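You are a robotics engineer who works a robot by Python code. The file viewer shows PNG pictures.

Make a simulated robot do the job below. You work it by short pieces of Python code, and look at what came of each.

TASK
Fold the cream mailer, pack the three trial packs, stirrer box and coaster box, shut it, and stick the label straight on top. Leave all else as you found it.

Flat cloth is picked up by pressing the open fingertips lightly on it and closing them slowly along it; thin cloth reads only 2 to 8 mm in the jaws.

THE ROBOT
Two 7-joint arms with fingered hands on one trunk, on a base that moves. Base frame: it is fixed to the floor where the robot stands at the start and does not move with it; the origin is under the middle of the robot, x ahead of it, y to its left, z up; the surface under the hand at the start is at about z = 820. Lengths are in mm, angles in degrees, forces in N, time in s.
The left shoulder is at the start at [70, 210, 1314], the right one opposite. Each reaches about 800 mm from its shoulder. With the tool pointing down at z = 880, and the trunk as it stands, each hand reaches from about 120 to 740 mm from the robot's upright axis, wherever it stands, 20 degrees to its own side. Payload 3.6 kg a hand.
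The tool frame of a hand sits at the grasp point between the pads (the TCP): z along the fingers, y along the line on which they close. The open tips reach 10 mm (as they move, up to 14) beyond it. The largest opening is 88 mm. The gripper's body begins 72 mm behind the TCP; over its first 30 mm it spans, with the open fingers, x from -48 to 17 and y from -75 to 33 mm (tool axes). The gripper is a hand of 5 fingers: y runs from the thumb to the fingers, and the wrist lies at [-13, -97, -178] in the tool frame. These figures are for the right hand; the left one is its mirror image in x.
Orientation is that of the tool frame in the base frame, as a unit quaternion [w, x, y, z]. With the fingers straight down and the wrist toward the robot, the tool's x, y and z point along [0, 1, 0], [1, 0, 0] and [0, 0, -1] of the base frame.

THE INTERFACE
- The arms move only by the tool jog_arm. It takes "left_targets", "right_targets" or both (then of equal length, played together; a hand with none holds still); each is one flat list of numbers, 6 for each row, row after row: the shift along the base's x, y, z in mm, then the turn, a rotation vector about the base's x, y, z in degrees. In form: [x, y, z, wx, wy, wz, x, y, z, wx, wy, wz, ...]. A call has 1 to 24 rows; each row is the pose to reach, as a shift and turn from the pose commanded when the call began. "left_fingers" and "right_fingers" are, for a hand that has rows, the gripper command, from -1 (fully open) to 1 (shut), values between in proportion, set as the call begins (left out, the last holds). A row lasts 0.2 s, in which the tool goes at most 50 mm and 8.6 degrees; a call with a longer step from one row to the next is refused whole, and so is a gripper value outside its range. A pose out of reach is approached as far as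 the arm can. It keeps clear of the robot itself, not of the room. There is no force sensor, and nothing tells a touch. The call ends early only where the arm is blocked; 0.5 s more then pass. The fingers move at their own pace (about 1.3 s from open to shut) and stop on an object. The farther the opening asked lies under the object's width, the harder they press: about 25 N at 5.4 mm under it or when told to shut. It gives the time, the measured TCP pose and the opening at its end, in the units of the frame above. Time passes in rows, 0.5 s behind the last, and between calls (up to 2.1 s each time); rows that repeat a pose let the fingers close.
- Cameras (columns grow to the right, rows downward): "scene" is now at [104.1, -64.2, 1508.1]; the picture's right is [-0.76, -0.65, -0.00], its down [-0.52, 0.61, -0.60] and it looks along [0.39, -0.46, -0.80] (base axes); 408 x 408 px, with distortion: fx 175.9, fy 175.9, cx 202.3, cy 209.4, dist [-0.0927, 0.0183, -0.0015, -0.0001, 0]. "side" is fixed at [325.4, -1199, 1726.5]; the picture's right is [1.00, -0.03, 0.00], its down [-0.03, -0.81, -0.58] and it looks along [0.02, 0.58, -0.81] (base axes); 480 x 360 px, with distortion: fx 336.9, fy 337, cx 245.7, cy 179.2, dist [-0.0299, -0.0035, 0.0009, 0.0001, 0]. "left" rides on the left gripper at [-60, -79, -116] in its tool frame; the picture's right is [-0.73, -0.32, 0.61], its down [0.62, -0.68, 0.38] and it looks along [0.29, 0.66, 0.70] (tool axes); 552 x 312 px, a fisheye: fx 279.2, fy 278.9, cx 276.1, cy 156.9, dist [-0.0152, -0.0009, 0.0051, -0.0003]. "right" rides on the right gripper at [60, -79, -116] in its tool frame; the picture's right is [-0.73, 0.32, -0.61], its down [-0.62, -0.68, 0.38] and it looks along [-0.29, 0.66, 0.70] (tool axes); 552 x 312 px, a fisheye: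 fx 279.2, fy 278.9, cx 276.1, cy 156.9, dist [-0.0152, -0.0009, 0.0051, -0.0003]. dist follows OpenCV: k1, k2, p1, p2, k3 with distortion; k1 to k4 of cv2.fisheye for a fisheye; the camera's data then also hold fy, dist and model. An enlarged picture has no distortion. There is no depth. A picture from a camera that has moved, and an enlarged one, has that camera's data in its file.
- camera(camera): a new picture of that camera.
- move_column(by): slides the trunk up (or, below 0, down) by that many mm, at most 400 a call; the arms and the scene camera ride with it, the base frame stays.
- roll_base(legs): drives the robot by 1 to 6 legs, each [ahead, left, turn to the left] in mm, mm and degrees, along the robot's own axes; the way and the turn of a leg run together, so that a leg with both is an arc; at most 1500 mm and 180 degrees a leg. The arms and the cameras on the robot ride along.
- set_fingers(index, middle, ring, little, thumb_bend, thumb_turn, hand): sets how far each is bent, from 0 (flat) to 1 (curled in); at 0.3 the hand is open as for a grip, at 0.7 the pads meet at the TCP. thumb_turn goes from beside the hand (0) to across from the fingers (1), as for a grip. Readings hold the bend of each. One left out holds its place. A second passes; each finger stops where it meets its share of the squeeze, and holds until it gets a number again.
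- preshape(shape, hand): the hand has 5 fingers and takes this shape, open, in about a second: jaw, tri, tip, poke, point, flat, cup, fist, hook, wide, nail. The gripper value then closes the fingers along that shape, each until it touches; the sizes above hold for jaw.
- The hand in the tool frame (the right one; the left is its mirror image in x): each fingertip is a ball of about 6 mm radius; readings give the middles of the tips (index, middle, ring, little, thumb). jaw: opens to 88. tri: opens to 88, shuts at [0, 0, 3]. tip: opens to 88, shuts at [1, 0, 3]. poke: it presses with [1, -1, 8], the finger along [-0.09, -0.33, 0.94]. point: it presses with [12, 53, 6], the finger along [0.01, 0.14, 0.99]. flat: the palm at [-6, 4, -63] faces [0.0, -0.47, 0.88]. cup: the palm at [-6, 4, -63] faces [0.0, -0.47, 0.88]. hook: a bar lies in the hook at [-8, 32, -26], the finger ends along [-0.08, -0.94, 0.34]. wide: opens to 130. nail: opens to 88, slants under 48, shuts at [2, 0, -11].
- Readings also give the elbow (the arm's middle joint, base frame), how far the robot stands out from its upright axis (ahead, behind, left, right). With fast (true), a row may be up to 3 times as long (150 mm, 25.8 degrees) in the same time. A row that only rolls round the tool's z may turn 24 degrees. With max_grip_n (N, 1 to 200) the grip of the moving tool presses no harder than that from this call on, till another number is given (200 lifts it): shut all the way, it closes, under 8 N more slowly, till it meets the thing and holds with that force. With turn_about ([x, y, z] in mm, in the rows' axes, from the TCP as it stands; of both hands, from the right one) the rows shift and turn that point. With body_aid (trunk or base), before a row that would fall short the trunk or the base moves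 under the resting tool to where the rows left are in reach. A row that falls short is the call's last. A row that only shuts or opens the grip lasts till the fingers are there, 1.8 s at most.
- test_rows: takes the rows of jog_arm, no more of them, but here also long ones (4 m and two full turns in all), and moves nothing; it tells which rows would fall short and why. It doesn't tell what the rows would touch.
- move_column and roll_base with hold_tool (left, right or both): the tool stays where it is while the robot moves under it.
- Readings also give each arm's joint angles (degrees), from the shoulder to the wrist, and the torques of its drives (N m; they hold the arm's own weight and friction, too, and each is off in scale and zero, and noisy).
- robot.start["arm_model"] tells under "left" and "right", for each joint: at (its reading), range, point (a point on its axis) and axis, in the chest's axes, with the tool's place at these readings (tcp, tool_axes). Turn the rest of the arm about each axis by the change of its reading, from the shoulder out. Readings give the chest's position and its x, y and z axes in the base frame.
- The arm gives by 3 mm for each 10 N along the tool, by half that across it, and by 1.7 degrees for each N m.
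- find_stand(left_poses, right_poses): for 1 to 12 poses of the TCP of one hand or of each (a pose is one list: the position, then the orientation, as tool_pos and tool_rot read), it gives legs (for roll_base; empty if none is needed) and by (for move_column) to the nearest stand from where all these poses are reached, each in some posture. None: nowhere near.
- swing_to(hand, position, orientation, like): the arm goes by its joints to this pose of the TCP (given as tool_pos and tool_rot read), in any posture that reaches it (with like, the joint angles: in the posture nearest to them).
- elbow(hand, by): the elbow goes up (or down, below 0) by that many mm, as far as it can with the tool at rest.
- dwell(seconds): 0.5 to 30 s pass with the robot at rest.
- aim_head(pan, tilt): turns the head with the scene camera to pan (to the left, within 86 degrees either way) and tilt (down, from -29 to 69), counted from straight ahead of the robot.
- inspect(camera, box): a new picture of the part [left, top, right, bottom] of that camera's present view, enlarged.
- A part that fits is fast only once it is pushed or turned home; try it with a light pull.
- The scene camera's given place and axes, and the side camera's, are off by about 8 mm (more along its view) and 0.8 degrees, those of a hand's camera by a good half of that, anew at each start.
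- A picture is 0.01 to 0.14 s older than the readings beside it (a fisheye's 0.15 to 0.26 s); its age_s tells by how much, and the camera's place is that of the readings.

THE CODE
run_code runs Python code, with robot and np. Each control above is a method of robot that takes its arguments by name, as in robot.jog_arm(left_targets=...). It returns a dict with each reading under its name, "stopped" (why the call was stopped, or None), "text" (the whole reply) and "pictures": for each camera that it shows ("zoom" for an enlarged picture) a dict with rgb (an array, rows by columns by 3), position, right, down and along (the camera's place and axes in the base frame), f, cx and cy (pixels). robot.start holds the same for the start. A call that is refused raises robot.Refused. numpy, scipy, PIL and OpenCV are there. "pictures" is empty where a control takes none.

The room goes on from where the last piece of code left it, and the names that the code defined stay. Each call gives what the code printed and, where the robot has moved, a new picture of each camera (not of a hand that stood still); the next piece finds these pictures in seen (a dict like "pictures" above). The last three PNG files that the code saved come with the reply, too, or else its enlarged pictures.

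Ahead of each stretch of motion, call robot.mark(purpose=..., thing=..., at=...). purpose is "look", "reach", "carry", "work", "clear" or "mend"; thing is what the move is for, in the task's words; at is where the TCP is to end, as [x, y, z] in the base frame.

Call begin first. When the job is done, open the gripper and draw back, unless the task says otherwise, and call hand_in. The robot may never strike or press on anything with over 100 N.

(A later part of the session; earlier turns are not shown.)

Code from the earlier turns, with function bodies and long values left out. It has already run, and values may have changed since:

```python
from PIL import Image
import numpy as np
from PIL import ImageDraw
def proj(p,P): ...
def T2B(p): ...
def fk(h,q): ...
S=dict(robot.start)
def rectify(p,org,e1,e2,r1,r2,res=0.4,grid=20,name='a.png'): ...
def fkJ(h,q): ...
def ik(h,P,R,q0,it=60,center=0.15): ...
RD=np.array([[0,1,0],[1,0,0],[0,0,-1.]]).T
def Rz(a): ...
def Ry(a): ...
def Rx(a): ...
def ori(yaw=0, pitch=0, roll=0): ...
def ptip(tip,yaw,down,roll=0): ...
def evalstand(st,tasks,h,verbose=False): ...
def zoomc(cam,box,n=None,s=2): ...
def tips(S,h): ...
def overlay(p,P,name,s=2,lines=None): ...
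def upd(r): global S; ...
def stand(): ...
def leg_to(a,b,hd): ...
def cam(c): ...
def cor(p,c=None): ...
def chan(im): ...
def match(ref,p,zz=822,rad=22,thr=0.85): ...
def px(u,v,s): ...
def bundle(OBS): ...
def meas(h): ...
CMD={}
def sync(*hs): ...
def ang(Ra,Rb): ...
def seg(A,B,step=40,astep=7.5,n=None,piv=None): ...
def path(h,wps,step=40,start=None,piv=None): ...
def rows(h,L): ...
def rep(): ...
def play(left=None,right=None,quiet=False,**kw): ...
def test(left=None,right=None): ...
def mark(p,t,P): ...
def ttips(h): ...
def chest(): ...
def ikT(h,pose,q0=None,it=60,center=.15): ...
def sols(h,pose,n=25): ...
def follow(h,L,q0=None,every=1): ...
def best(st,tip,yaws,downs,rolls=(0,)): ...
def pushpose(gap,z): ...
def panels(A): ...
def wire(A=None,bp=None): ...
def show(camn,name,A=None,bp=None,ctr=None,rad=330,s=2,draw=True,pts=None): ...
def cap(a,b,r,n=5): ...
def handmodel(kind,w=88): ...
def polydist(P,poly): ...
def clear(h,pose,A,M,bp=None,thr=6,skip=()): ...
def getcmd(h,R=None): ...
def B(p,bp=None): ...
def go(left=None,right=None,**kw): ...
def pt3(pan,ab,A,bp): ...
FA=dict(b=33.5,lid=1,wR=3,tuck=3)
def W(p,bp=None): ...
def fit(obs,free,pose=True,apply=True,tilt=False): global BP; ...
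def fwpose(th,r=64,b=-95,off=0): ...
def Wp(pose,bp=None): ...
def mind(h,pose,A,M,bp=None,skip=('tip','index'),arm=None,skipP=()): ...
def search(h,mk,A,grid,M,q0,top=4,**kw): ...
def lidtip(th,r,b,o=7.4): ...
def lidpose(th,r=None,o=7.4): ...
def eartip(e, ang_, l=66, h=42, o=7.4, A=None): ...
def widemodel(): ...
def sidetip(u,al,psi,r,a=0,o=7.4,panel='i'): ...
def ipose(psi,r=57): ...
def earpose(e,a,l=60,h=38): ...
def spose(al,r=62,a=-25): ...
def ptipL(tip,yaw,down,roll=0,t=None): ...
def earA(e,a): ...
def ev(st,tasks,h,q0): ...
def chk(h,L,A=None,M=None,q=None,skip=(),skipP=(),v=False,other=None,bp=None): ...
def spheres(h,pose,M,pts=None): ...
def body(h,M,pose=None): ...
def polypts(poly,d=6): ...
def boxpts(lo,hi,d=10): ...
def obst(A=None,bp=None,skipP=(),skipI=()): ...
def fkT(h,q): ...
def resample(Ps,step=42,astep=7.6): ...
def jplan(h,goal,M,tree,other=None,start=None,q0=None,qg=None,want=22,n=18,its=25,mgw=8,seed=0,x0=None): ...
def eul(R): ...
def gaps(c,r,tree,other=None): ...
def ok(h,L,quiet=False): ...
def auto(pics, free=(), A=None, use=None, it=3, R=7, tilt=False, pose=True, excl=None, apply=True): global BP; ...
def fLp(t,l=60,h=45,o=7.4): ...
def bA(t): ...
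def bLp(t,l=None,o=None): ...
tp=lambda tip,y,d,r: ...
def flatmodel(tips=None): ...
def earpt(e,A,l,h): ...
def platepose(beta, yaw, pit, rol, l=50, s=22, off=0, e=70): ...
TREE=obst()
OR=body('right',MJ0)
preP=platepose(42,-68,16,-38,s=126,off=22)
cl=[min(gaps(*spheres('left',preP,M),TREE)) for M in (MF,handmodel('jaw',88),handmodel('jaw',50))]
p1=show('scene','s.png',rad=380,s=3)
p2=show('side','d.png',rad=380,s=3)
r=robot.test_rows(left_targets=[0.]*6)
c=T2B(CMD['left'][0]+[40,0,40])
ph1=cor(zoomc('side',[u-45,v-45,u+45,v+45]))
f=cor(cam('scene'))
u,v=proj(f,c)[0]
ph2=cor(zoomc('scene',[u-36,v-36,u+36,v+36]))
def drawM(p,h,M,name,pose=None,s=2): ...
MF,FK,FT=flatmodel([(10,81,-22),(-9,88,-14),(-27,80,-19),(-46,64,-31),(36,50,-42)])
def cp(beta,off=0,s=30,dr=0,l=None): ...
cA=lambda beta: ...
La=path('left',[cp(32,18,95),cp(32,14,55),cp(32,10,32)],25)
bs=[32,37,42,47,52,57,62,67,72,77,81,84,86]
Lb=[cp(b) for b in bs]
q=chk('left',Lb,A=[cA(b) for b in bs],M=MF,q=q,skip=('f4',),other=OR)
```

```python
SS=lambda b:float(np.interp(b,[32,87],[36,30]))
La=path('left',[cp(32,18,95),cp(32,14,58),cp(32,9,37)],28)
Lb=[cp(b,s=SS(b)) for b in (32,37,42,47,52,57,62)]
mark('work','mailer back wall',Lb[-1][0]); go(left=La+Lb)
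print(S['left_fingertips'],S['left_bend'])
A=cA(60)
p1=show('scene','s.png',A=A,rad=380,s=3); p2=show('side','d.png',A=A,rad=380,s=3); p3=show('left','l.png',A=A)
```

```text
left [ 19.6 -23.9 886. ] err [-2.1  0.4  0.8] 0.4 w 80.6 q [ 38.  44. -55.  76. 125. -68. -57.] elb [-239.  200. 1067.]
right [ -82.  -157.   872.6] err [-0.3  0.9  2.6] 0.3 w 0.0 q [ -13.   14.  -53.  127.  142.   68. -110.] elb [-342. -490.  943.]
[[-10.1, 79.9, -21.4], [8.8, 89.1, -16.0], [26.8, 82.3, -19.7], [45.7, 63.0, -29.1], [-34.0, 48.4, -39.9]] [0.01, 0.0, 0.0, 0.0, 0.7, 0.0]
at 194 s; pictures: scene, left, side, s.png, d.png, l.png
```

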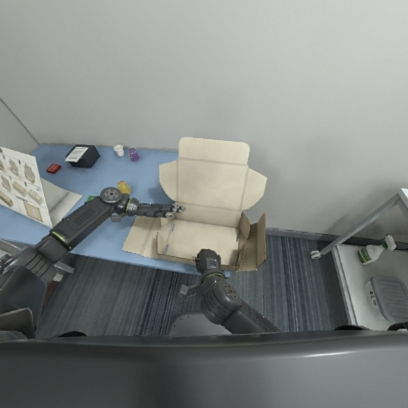

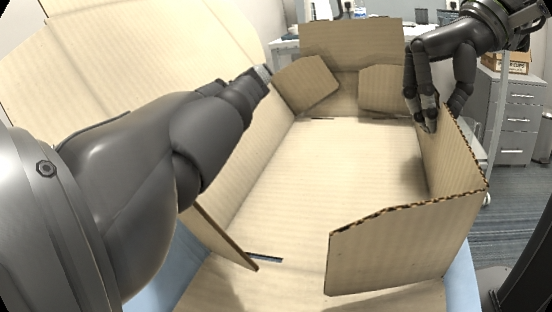

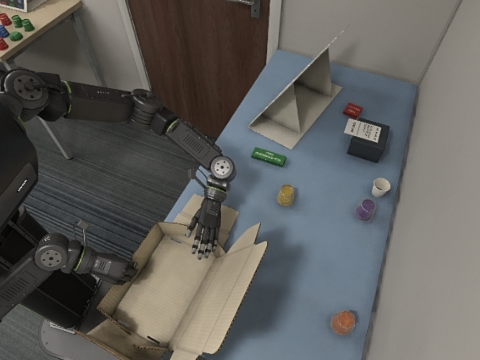

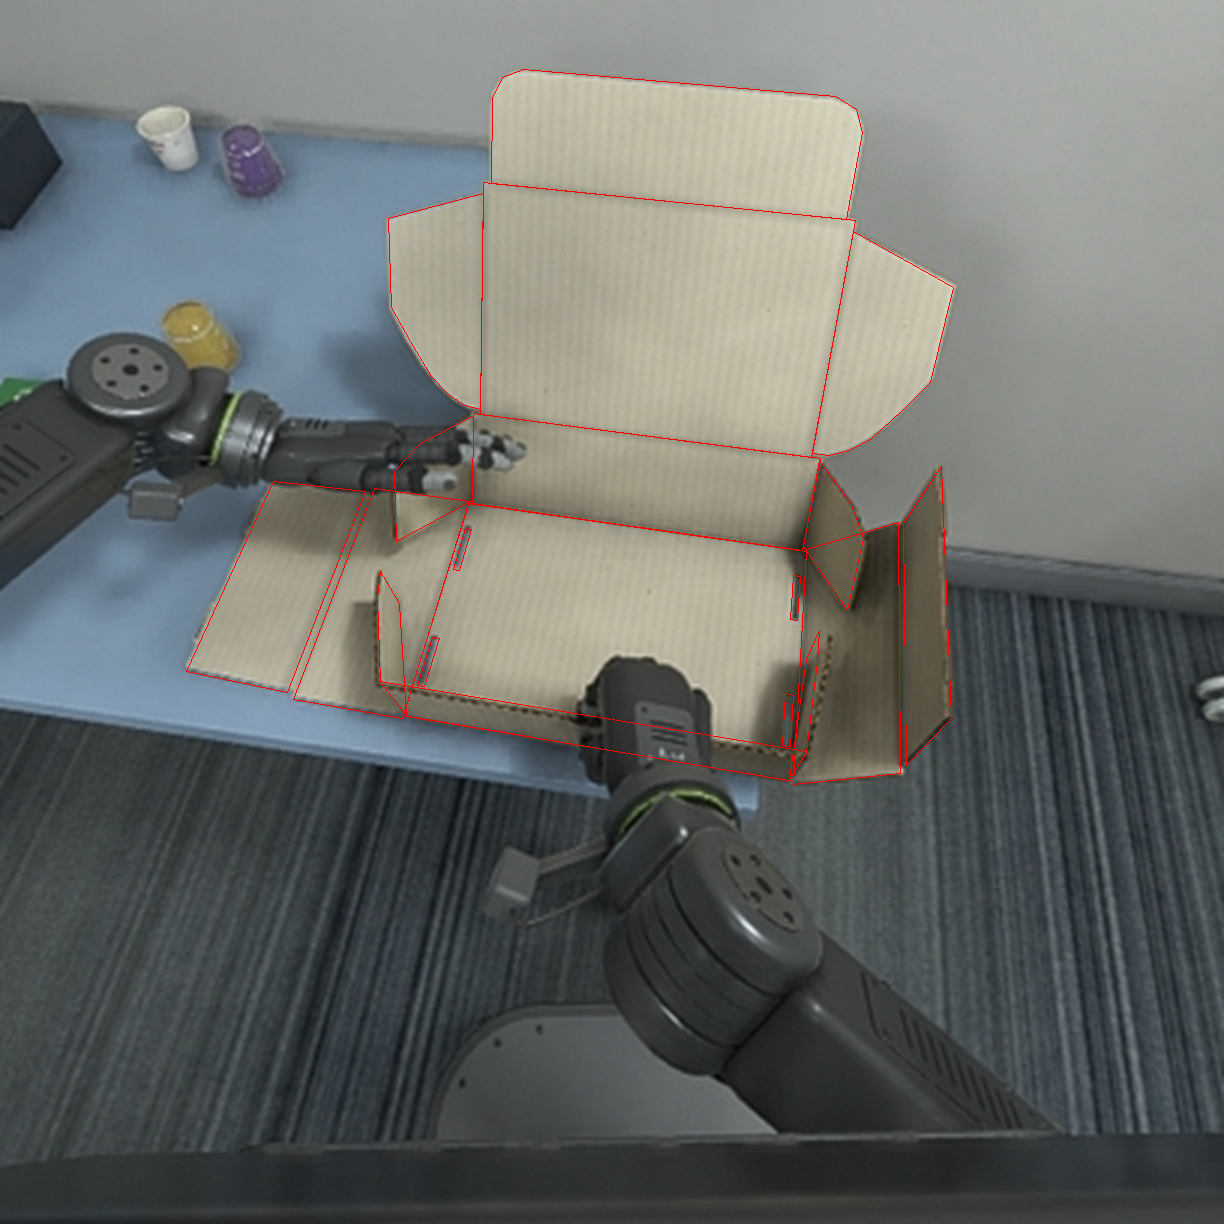

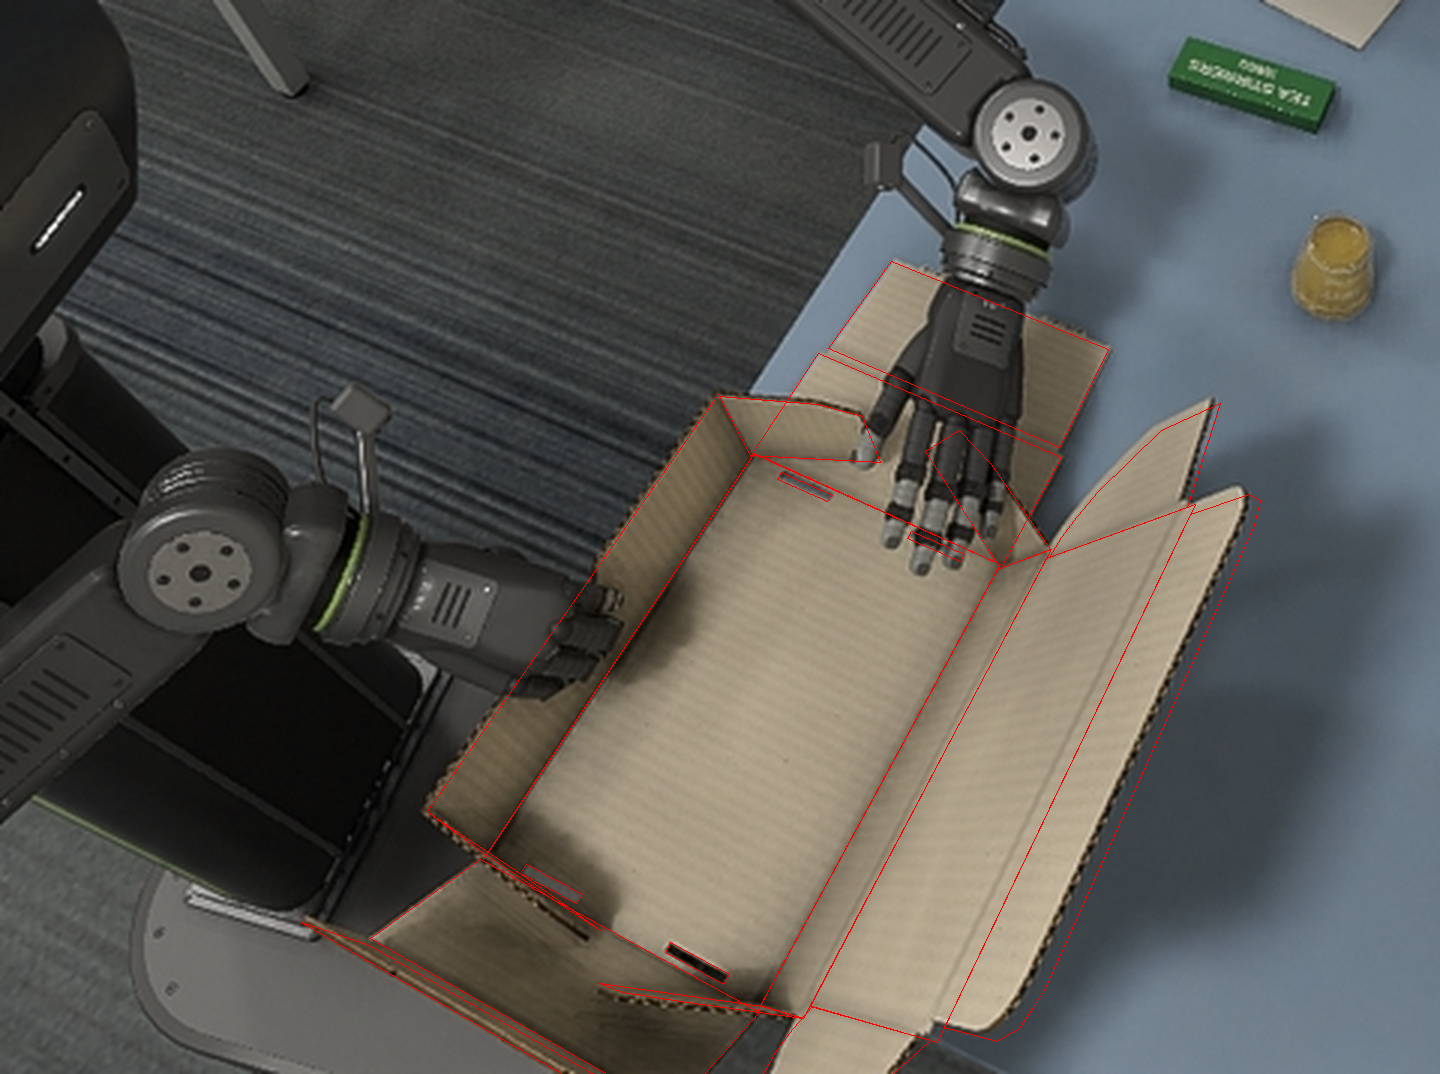

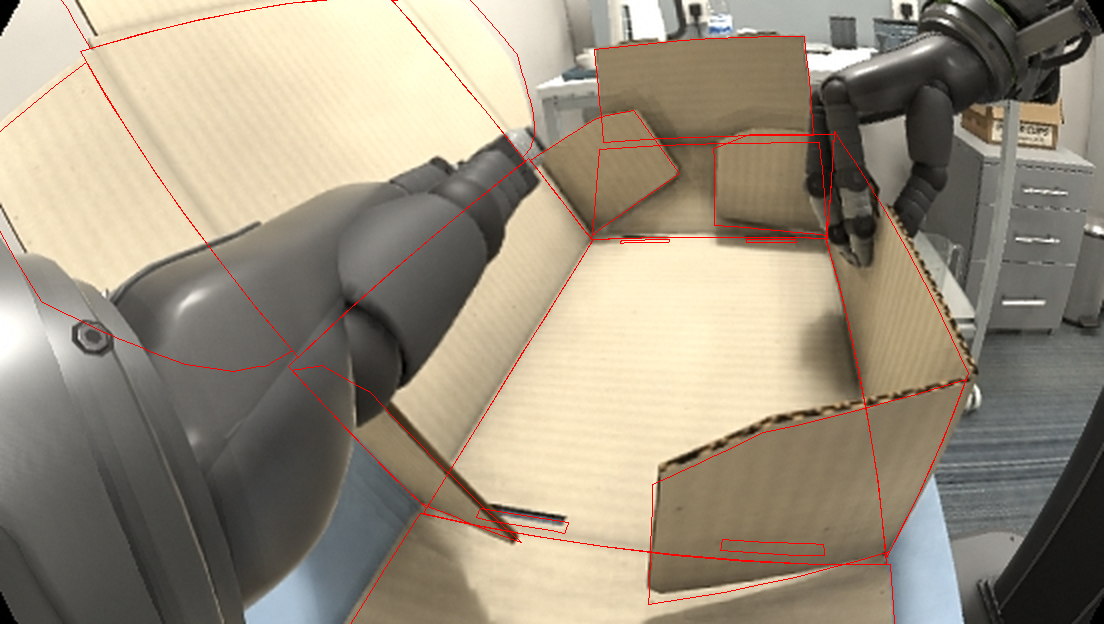

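```python
FA.update(b=61,bL=66.5,f=86)
f=cor(cam('side')); c=T2B(CMD['left'][0]+[15,15,30]); u,v=proj(f,c)[0]; ph1=cor(zoomc('side',[u-36,v-36,u+36,v+36]))
f=cor(cam('scene')); u,v=proj(f,c)[0]; ph2=cor(zoomc('scene',[u-34,v-34,u+34,v+34]))
MF,FK,FT=flatmodel([(10.1,79.9,-21.4),(-8.8,89.1,-16),(-26.8,82.3,-19.7),(-45.7,63,-29.1),(34,48.4,-40)])
MF['thumb']=np.array(cap((8,-30,-83),(22,3,-62),11)+cap((22,3,-62),(34,48.4,-40),7.5,6))
drawM(ph1,'left',{k:MF[k] for k in('thumb','f4','f1')},'h1.png'); drawM(ph2,'left',{k:MF[k] for k in('thumb','f4','f1')},'h2.png')
```

```text
at 194 s; pictures: h1.png, h2.png
```

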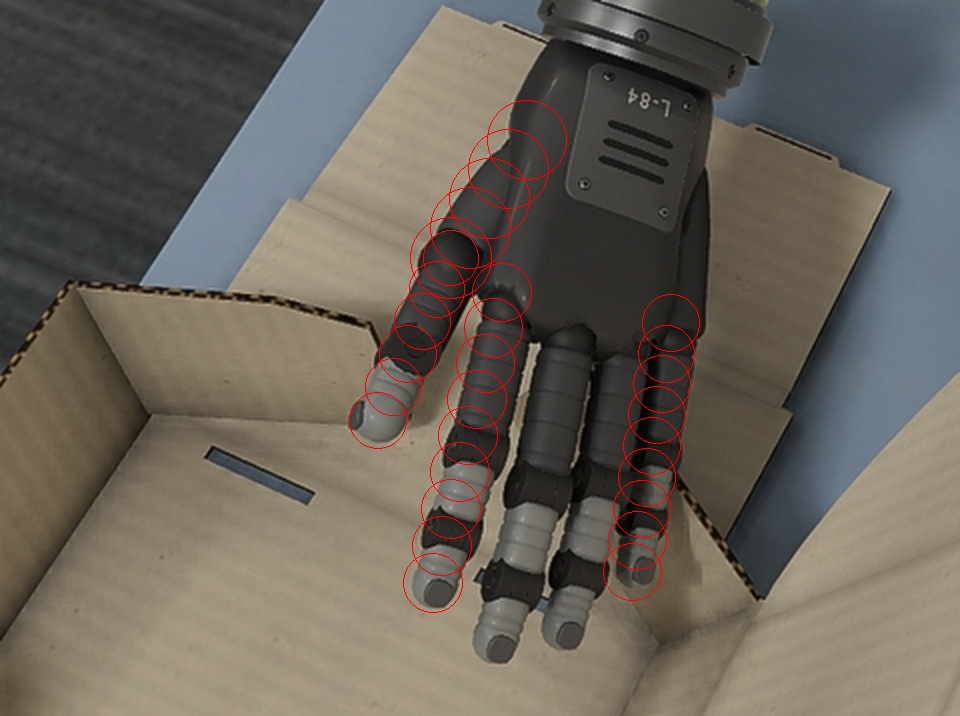

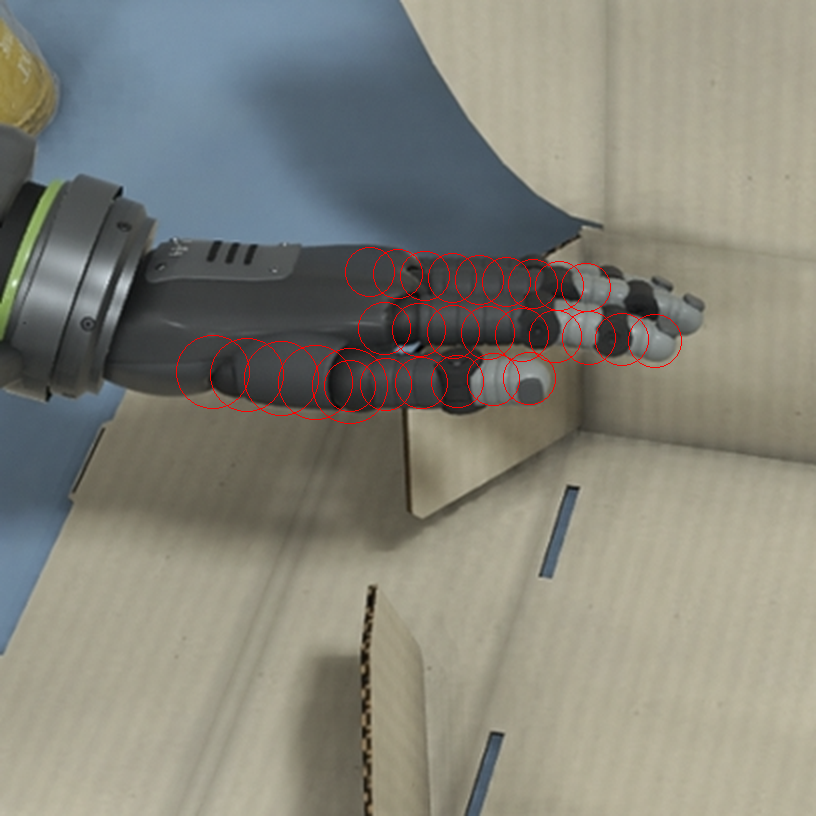

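```python
MF['f4']=np.array(cap(FK[3],FT[3],6.8,25)); MF['thumb']=np.array(cap((8,-30,-83),(21.5,3,-62),9.5,12)+cap((21.5,3,-62),(34,48.4,-40),7.8,18))
def contact(pose,part,e,A,h='left'):
    c,r=spheres(h,pose,{part:MF[part]}); ls=np.linspace(0,82.5,84); E=np.array([W(earpt(e,A,l,np.interp(l,[0,57.5,82.5],[76,72,60]))) for l in ls])
    D=np.linalg.norm(c[:,None]-E[None],axis=2)-r[:,None]; i,j=np.unravel_index(D.argmin(),D.shape); n=(c[i]-E[j]); n/=np.linalg.norm(n)
    return round(D[i,j],1),int(i),round(ls[j]),n.round(2)
print('now',contact(meas('left'),'f4','bL',FA))
A=dict(FA,b=87,f=87,bL=70,fL=70)
for yaw,pit,l,s in ((-79,32,50,30),(-76,32,53,32),(-72,32,53,34),(-76,34,55,32),(-76,34,50,32)):
    for rol in (-8,-4,0):
        p=platepose(87,yaw,pit,rol,l=l,s=s); q,e,mg,pts=ikT('left',p,None,40)
        print(yaw,pit,l,s,rol,round(mg),'f4',contact(p,'f4','bL',A),'th',contact(p,'thumb','fL',A),'f1',contact(p,'f1','fL',A)[:3],'f3',contact(p,'f3','bL',A)[0],'palm',contact(p,'palm','bL',A)[0],contact(p,'palm','fL',A)[0])
```

```text
now (np.float64(-0.7), 12, 51, array([ 0.3 , -0.25,  0.92]))
-79 32 50 30 -8 15 f4 (np.float64(0.9), 12, 48, array([-0.11, -0.33,  0.94])) th (np.float64(5.2), 16, 64, array([0.36, 0.11, 0.93])) f1 (np.float64(20.1), 0, 73) f3 8.2 palm 8.8 11.7
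-79 32 50 30 -4 15 f4 (np.float64(0.9), 11, 49, array([-0.08, -0.03,  1.  ])) th (np.float64(1.0), 16, 66, array([0.32, 0.13, 0.94])) f1 (np.float64(16.6), 0, 74) f3 7.4 palm 8.4 8.7
-79 32 50 30 0 16 f4 (np.float64(0.9), 11, 49, array([-0.08, -0.03,  1.  ])) th (np.float64(-3.0), 16, 68, array([0.28, 0.21, 0.94])) f1 (np.float64(13.1), 0, 75) f3 6.5 palm 7.0 5.7
-76 32 53 32 -8 17 f4 (np.float64(0.8), 12, 52, array([-0.05, -0.12,  0.99])) th (np.float64(4.0), 16, 61, array([0.33, 0.14, 0.93])) f1 (np.float64(18.9), 0, 70) f3 9.5 palm 10.5 10.7
-76 32 53 32 -4 17 f4 (np.float64(0.8), 12, 52, array([-0.05, -0.12,  0.99])) th (np.float64(-0.2), 16, 62, array([0.39, 0.23, 0.89])) f1 (np.float64(15.4), 0, 71) f3 8.6 palm 10.1 7.7
-76 32 53 32 0 18 f4 (np.float64(0.8), 12, 52, array([-0.05, -0.12,  0.99])) th (np.float64(-4.1), 16, 64, array([0.38, 0.44, 0.81])) f1 (np.float64(11.9), 0, 72) f3 7.7 palm 8.7 4.9
-72 32 53 34 -8 20 f4 (np.float64(0.8), 13, 51, array([-0.12, -0.17,  0.98])) th (np.float64(3.5), 15, 60, array([0.32, 0.17, 0.93])) f1 (np.float64(18.4), 0, 68) f3 10.0 palm 11.2 9.8
-72 32 53 34 -4 21 f4 (np.float64(0.8), 13, 51, array([-0.12, -0.17,  0.98])) th (np.float64(-0.6), 15, 61, array([0.38, 0.29, 0.88])) f1 (np.float64(14.8), 0, 69) f3 9.1 palm 10.7 6.8
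-72 32 53 34 0 21 f4 (np.float64(0.8), 13, 51, array([-0.12, -0.17,  0.98])) th (np.float64(-4.5), 16, 63, array([ 0.39, -0.34,  0.86])) f1 (np.float64(11.3), 0, 70) f3 8.1 palm 9.3 3.8
-76 34 55 32 -8 16 f4 (np.float64(0.9), 12, 54, array([-0.05, -0.12,  0.99])) th (np.float64(2.8), 16, 60, array([0.28, 0.26, 0.92])) f1 (np.float64(17.6), 1, 68) f3 10.1 palm 10.4 9.7
-76 34 55 32 -4 16 f4 (np.float64(0.9), 12, 54, array([-0.05, -0.12,  0.99])) th (np.float64(-1.4), 17, 60, array([0.47, 0.  , 0.88])) f1 (np.float64(14.1), 1, 69) f3 9.2 palm 10.0 6.7
-76 34 55 32 0 17 f4 (np.float64(0.9), 12, 54, array([-0.05, -0.12,  0.99])) th (np.float64(-5.5), 17, 62, array([ 0.63, -0.14,  0.76])) f1 (np.float64(10.7), 1, 70) f3 8.2 palm 8.8 3.9
-76 34 50 32 -8 16 f4 (np.float64(0.9), 12, 49, array([-0.05, -0.12,  0.99])) th (np.float64(4.3), 15, 64, array([0.31, 0.23, 0.92])) f1 (np.float64(19.1), 0, 72) f3 8.4 palm 9.2 10.4
-76 34 50 32 -4 16 f4 (np.float64(0.9), 12, 49, array([-0.04, -0.12,  0.99])) th (np.float64(0.1), 16, 65, array([ 0.36, -0.05,  0.93])) f1 (np.float64(15.5), 0, 73) f3 7.5 palm 8.5 7.3
-76 34 50 32 0 17 f4 (np.float64(0.9), 12, 49, array([-0.04, -0.12,  0.99])) th (np.float64(-3.9), 16, 67, array([ 0.35, -0.18,  0.92])) f1 (np.float64(12.0), 0, 74) f3 6.5 palm 6.8 4.3
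at 194 s; pictures: none, as the robot has not moved
```

```python
def cp2(beta):
    f=lambda v:float(np.interp(beta,[62,88],v))
    return platepose(beta,f([-75.3,-72]),f([24.6,33]),f([-34.5,-5]),l=f([48,54]),s=33,e=f([66.3,70]))
bs=[66,70,74,78,81,84,86,87.5]
Lb=[cp2(b) for b in bs]; q=chk('left',Lb,A=[cA(b) for b in bs],M=MF,skip=('f4',),other=OR)
mark('work','mailer back wall',Lb[-1][0]); go(left=Lb)
print(S['left_fingertips'],S['left_bend'])
A=dict(FA,b=86,bL=70,bR=85)
p1=show('scene','s.png',A=A,rad=380,s=3); p2=show('side','d.png',A=A,rad=380,s=3); p3=show('left','l.png',A=A)
```

```text
margin [14, 16, 17, 18, 19, 19, 20, 20] 
 clear [7, 8, 8, 8, 8, 7, 2, -2] 
 other [128, 120, 114, 107, 103, 99, 96, 95] 
 q [ 16.  42. -34.  85. 117. -61. -86.] elb [-312.  190. 1019.]
left [ -2.8 -23.6 845.5] err [-1.8 -0.3  0.1] 0.2 w 80.6 q [ 21.  48. -45.  85. 127. -56. -91.] elb [-303.  208. 1042.]
right [ -82.  -156.9  872.6] err [-0.4  1.   2.6] 0.4 w 0.0 q [ -13.   14.  -53.  127.  142.   68. -110.] elb [-340. -487.  944.]
[[-10.1, 79.9, -21.4], [8.8, 89.1, -16.0], [26.8, 82.3, -19.7], [45.4, 65.4, -32.1], [-34.0, 48.4, -39.9]] [0.01, 0.0, 0.0, 0.0, 0.7, 0.0]
at 197 s; pictures: scene, left, side, s.png, d.png, l.png
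```

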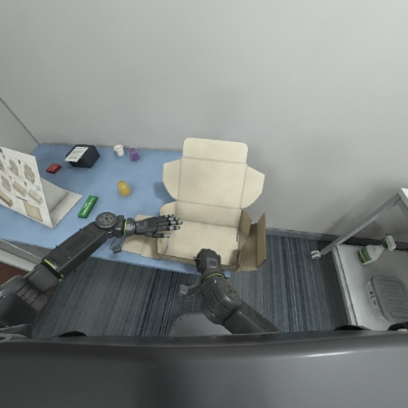

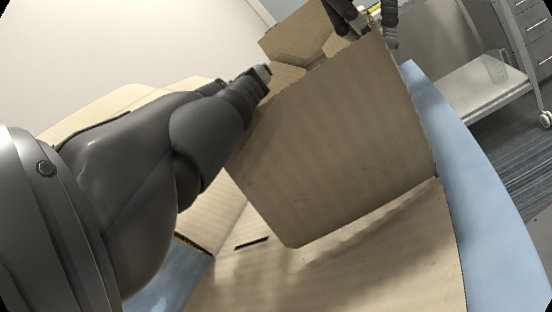

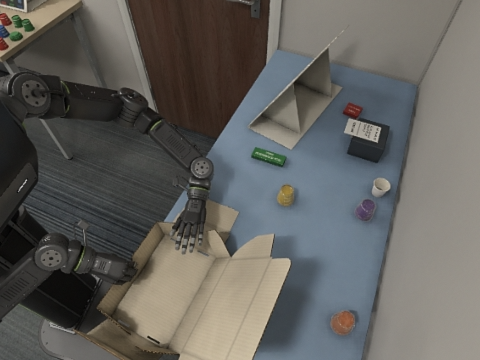

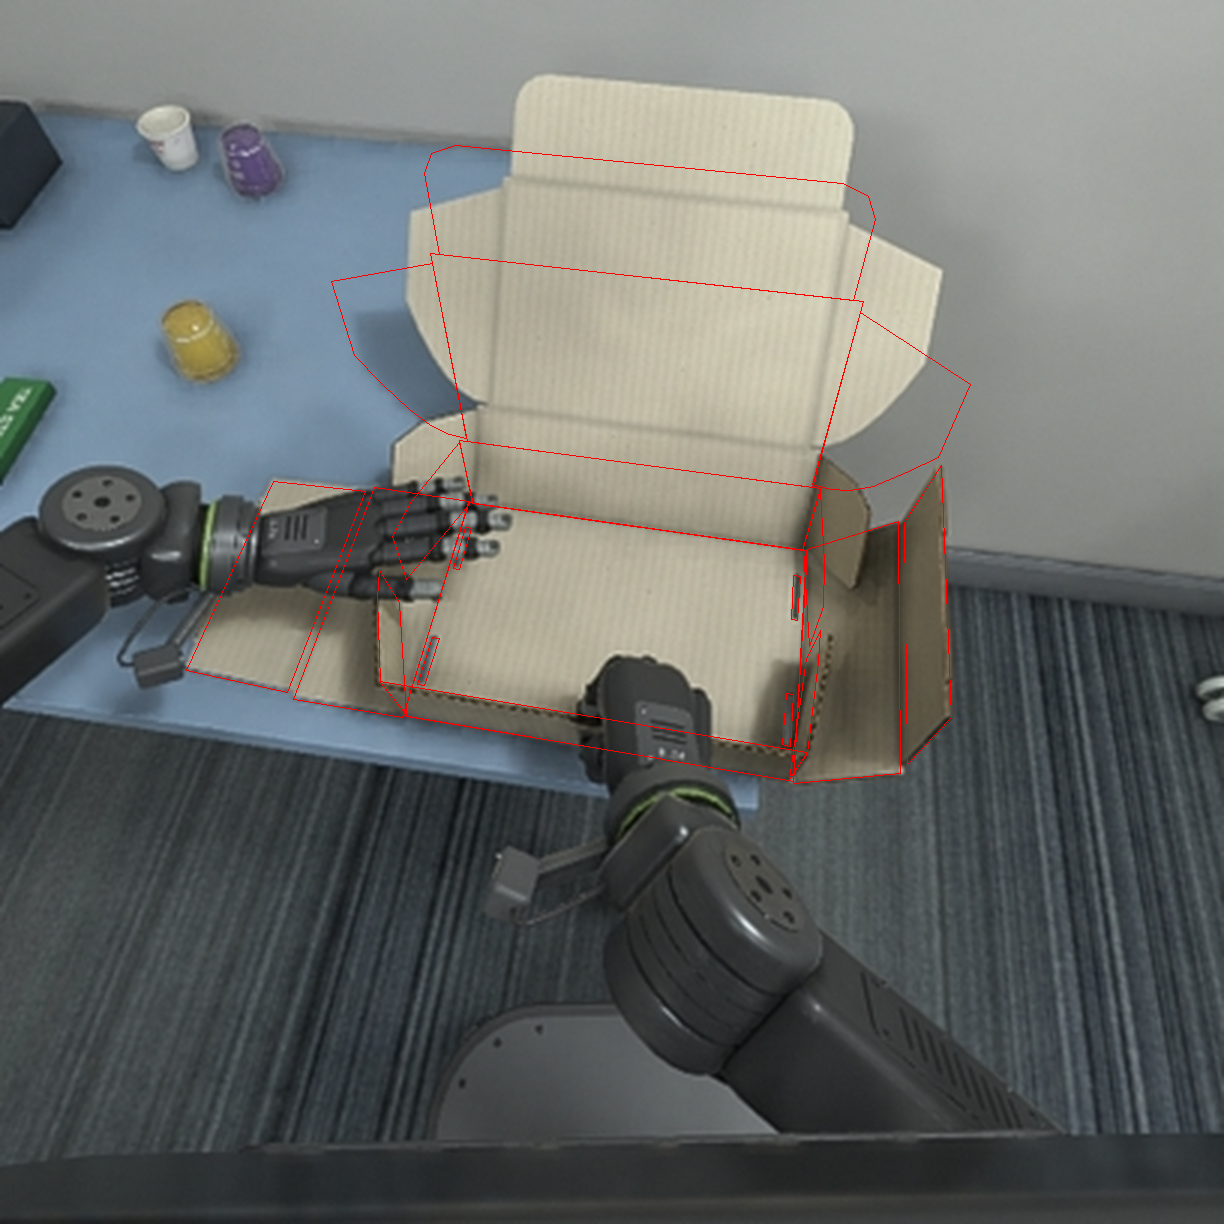

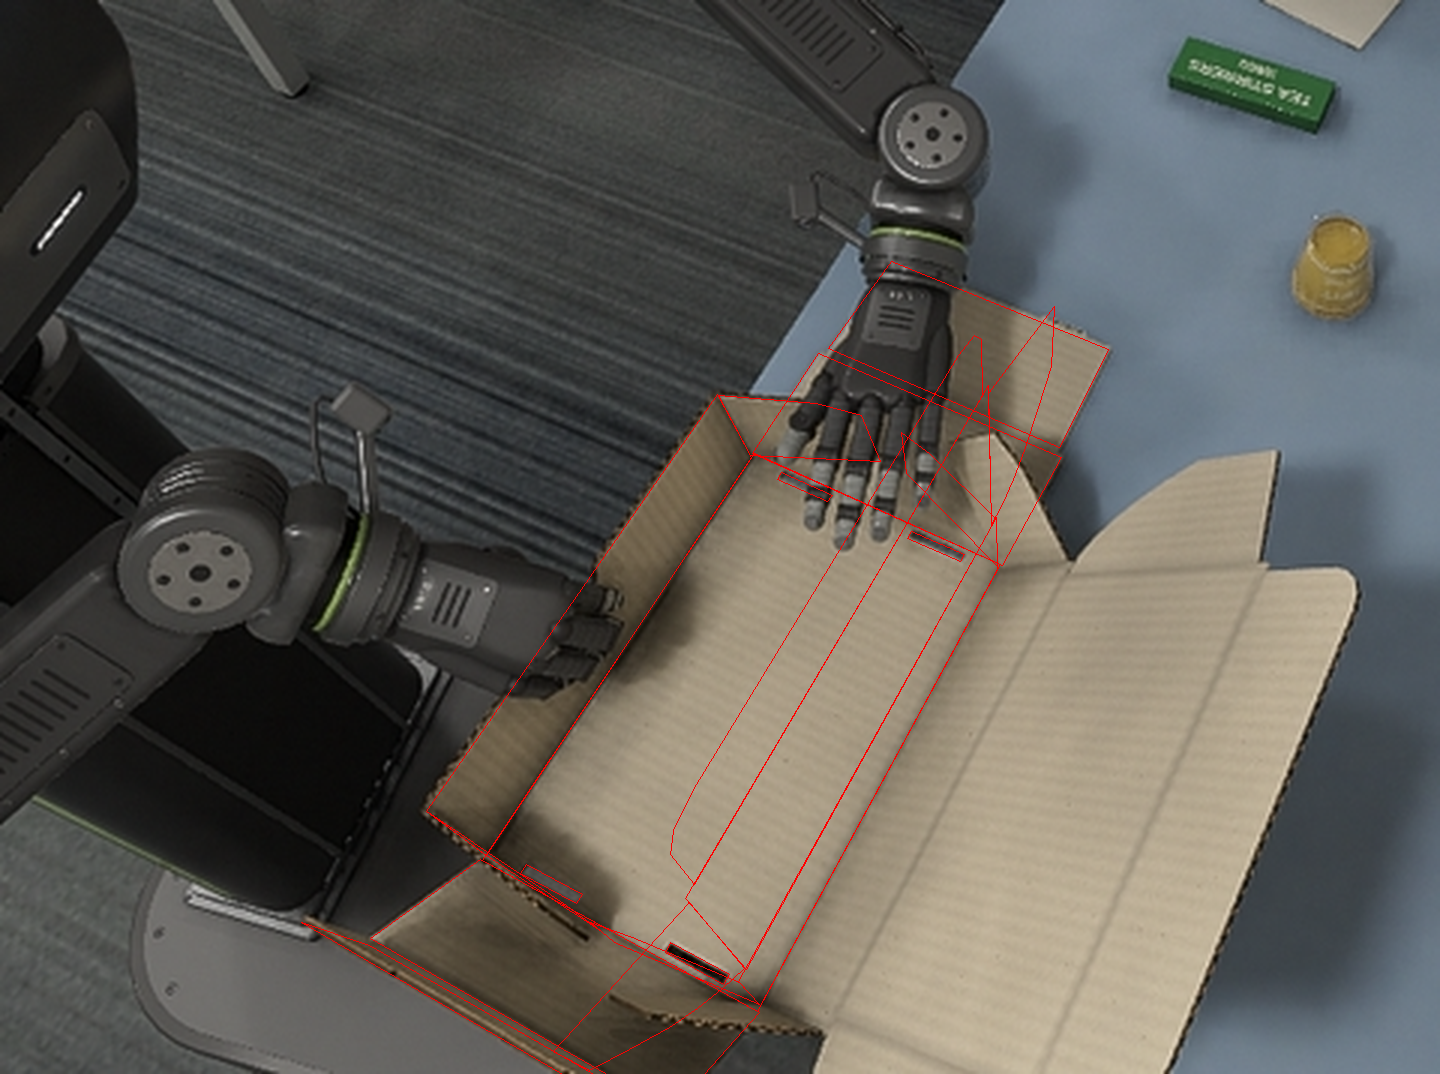

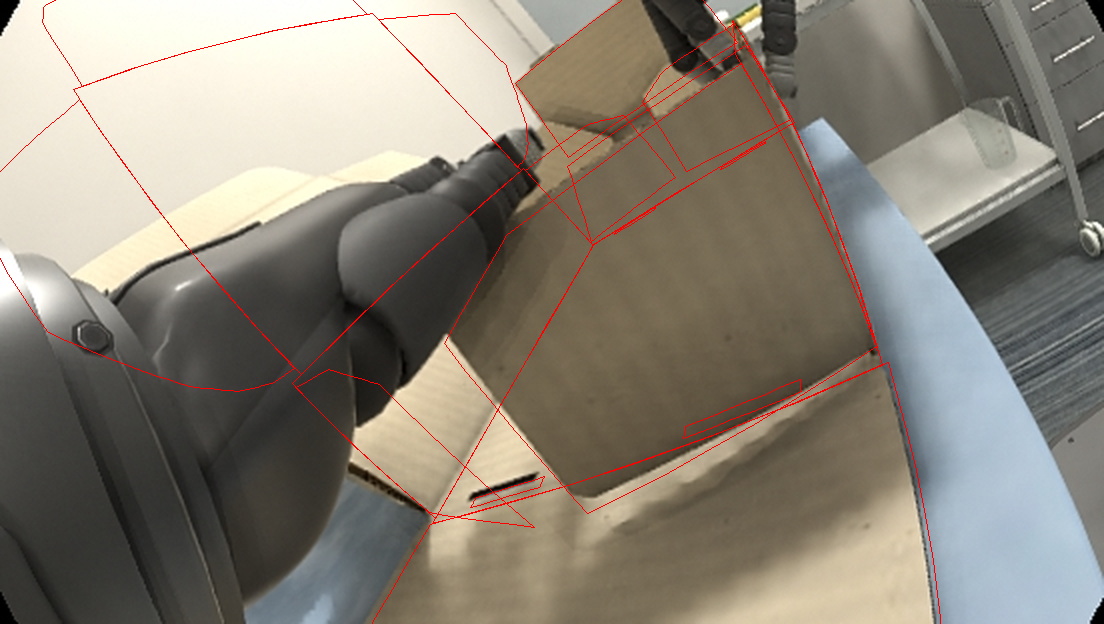

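```python
FA.update(b=50,bL=60)
A_,bp_=fit([(p2,3,[('iL',84,293.5,1109,348),('wL',303,192,1280,451),('wL',239,192,1197,461),('base',28,126.5,909,535),('base',64,126.5,963,557),('base',28,-126.5,668,947),('base',64,-126.5,726,978),('bL',147,212,996,432),('b',164.5,129.5,1068,561),('lid',334.5,123.5,1267,563)]),
 (p1,3,[('iL',-81,293.5,187,670),('iL',81,293.5,273,481),('wR',303,-192,942,271),('wL',303,192,411,211),('sR',-88,-211,901,773),('bL',147,212,392,446),('bR',90,-212,853,588)])],['b','lid','bL','bR'])
b0=FA['b']; e0=FA['bL']
def cp3(beta,off=0,s=30,l=None,dr=0):
    f=lambda v:float(np.interp(beta,[b0,70,88],v))
    return platepose(beta,f([-73,-74,-73]),f([23,32,37]),f([-42,-26,-7])+dr,l=f([38,38,41]) if l is None else l,s=s,off=off,e=f([e0,e0+4,e0+8]))
cA=lambda beta:dict(FA,b=beta,bL=float(np.interp(beta,[b0,70,88],[e0,e0+4,e0+8])))
MF['f4']=np.array(cap(FK[3],FT[3],6.8,25))
P0,R0=CMD['left']
La=path('left',[(P0+[-2,4,30],Rz(-1.3)@Rz(-72)@Ry(6)@Rx(-16)@Ry(-36.5)@RD),cp3(b0,38,32,l=72,dr=12),cp3(b0,20,31,l=46,dr=3),cp3(b0,6,30)],22)
q=chk('left',La,M=MF)
bs=[b0+2,55,60,64,68,72,76,80,83,86,88]
Lb=[cp3(b) for b in bs]; q=chk('left',Lb,A=[cA(b) for b in bs],M=MF,q=q,skip=('f4',),other=OR)
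for b in (b0,60,72,80,88):
    p=cp3(b); A=cA(b); c=contact(p,'f4','bL',A); panels(A); m=panels.T['bL'][0]@[0,0,-1.]
    print(b,c,'open',round(-c[3]@m,2),contact(p,'thumb','fL',dict(A,f=87)),clear('left',p,A,MF,thr=6))
```

```text
BP [   3.6 -159.9   -1.2] {'b': 50.0, 'lid': -1.8, 'bL': 60.3, 'bR': 70.0} res [ 2.  2. -0. -0.  2. -0.  0. -1. -1.  0. -0.  0. -0.  1. -1. -0.  1.  1.
  1. -0. -0.  1.  1.  0.  0. -0. -1.  2. -0.  0. -0. -1. -0.  3.]
 margin [21, 19, 17, 15, 14, 12, 11, 10, 10] 
 clear [15, 21, 13, 16, 22, 31, 25, 16, 3]   
 q [ 43.  37. -56.  66. 123. -71. -49.] elb [-208.  180. 1065.]
 margin [11, 12, 12, 12, 13, 13, 14, 15, 16, 16, 16] 
 clear [-2, -1, -1, 0, 0, 1, 1, 1, 2, 2, -2] 
 other [153, 148, 141, 135, 129, 123, 117, 110, 106, 101, 99] 
 q [ 18.  38. -34.  79. 121. -65. -89.] elb [-296.  176. 1011.]
50.0 (np.float64(0.8), 12, 35, array([ 0.5 , -0.21,  0.84])) open 0.26 (np.float64(79.1), 8, 82, array([0.74, 0.06, 0.67])) ['palm-bL -2', 'f3-bL 5', 'f4-bL -1']
60 (np.float64(0.9), 12, 35, array([ 0.31, -0.23,  0.92])) open 0.29 (np.float64(60.6), 9, 82, array([0.65, 0.07, 0.76])) ['palm-bL -1', 'f3-bL 4', 'f4-bL -1']
72 (np.float64(0.9), 11, 38, array([ 0.28, -0.06,  0.96])) open 0.07 (np.float64(37.0), 9, 82, array([0.48, 0.14, 0.87])) ['palm-bL 1', 'f3-bL 4', 'f4-bL -0']
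80 (np.float64(0.9), 11, 39, array([ 0.1 , -0.04,  0.99])) open 0.07 (np.float64(19.4), 10, 79, array([0.36, 0.13, 0.92])) ['palm-bL 1', 'f3-bL 4', 'f4-bL -0']
88 (np.float64(0.9), 11, 40, array([-0.08, -0.02,  1.  ])) open 0.06 (np.float64(0.7), 11, 72, array([0.33, 0.14, 0.93])) ['palm-bL 2', 'f3-bL 4', 'f4-bL -0', 'thumb-fL -2']
at 197 s; pictures: none, as the robot has not moved
```

```python
mark('mend','mailer back wall',cp3(76)[0])
go(left=La+[cp3(b) for b in (51,56,61,65,69,73,76)])
print(S['left_fingertips'],S['left_bend'])
A=cA(74); A['bR']=75
p1=show('scene','s.png',A=A,rad=380,s=3); p2=show('side','d.png',A=A,rad=380,s=3); p3=show('left','l.png',A=A)
```

```text
left [ 19.5 -32.5 863.9] err [-0.4  0.3  0.4] 0.4 w 80.6 q [ 30.  42. -49.  76. 128. -64. -78.] elb [-261.  193. 1047.]
right [ -82.1 -156.2  873.1] err [-0.4  1.7  3.1] 0.3 w 0.0 q [ -13.   14.  -53.  127.  142.   67. -109.] elb [-342. -490.  944.]
[[-10.1, 79.9, -21.4], [8.8, 89.1, -16.0], [26.8, 82.3, -19.7], [46.6, 62.7, -29.4], [-35.1, 48.5, -39.7]] [0.01, 0.0, 0.0, 0.02, 0.32, 0.0]
at 200 s; pictures: scene, left, side, s.png, d.png, l.png
```

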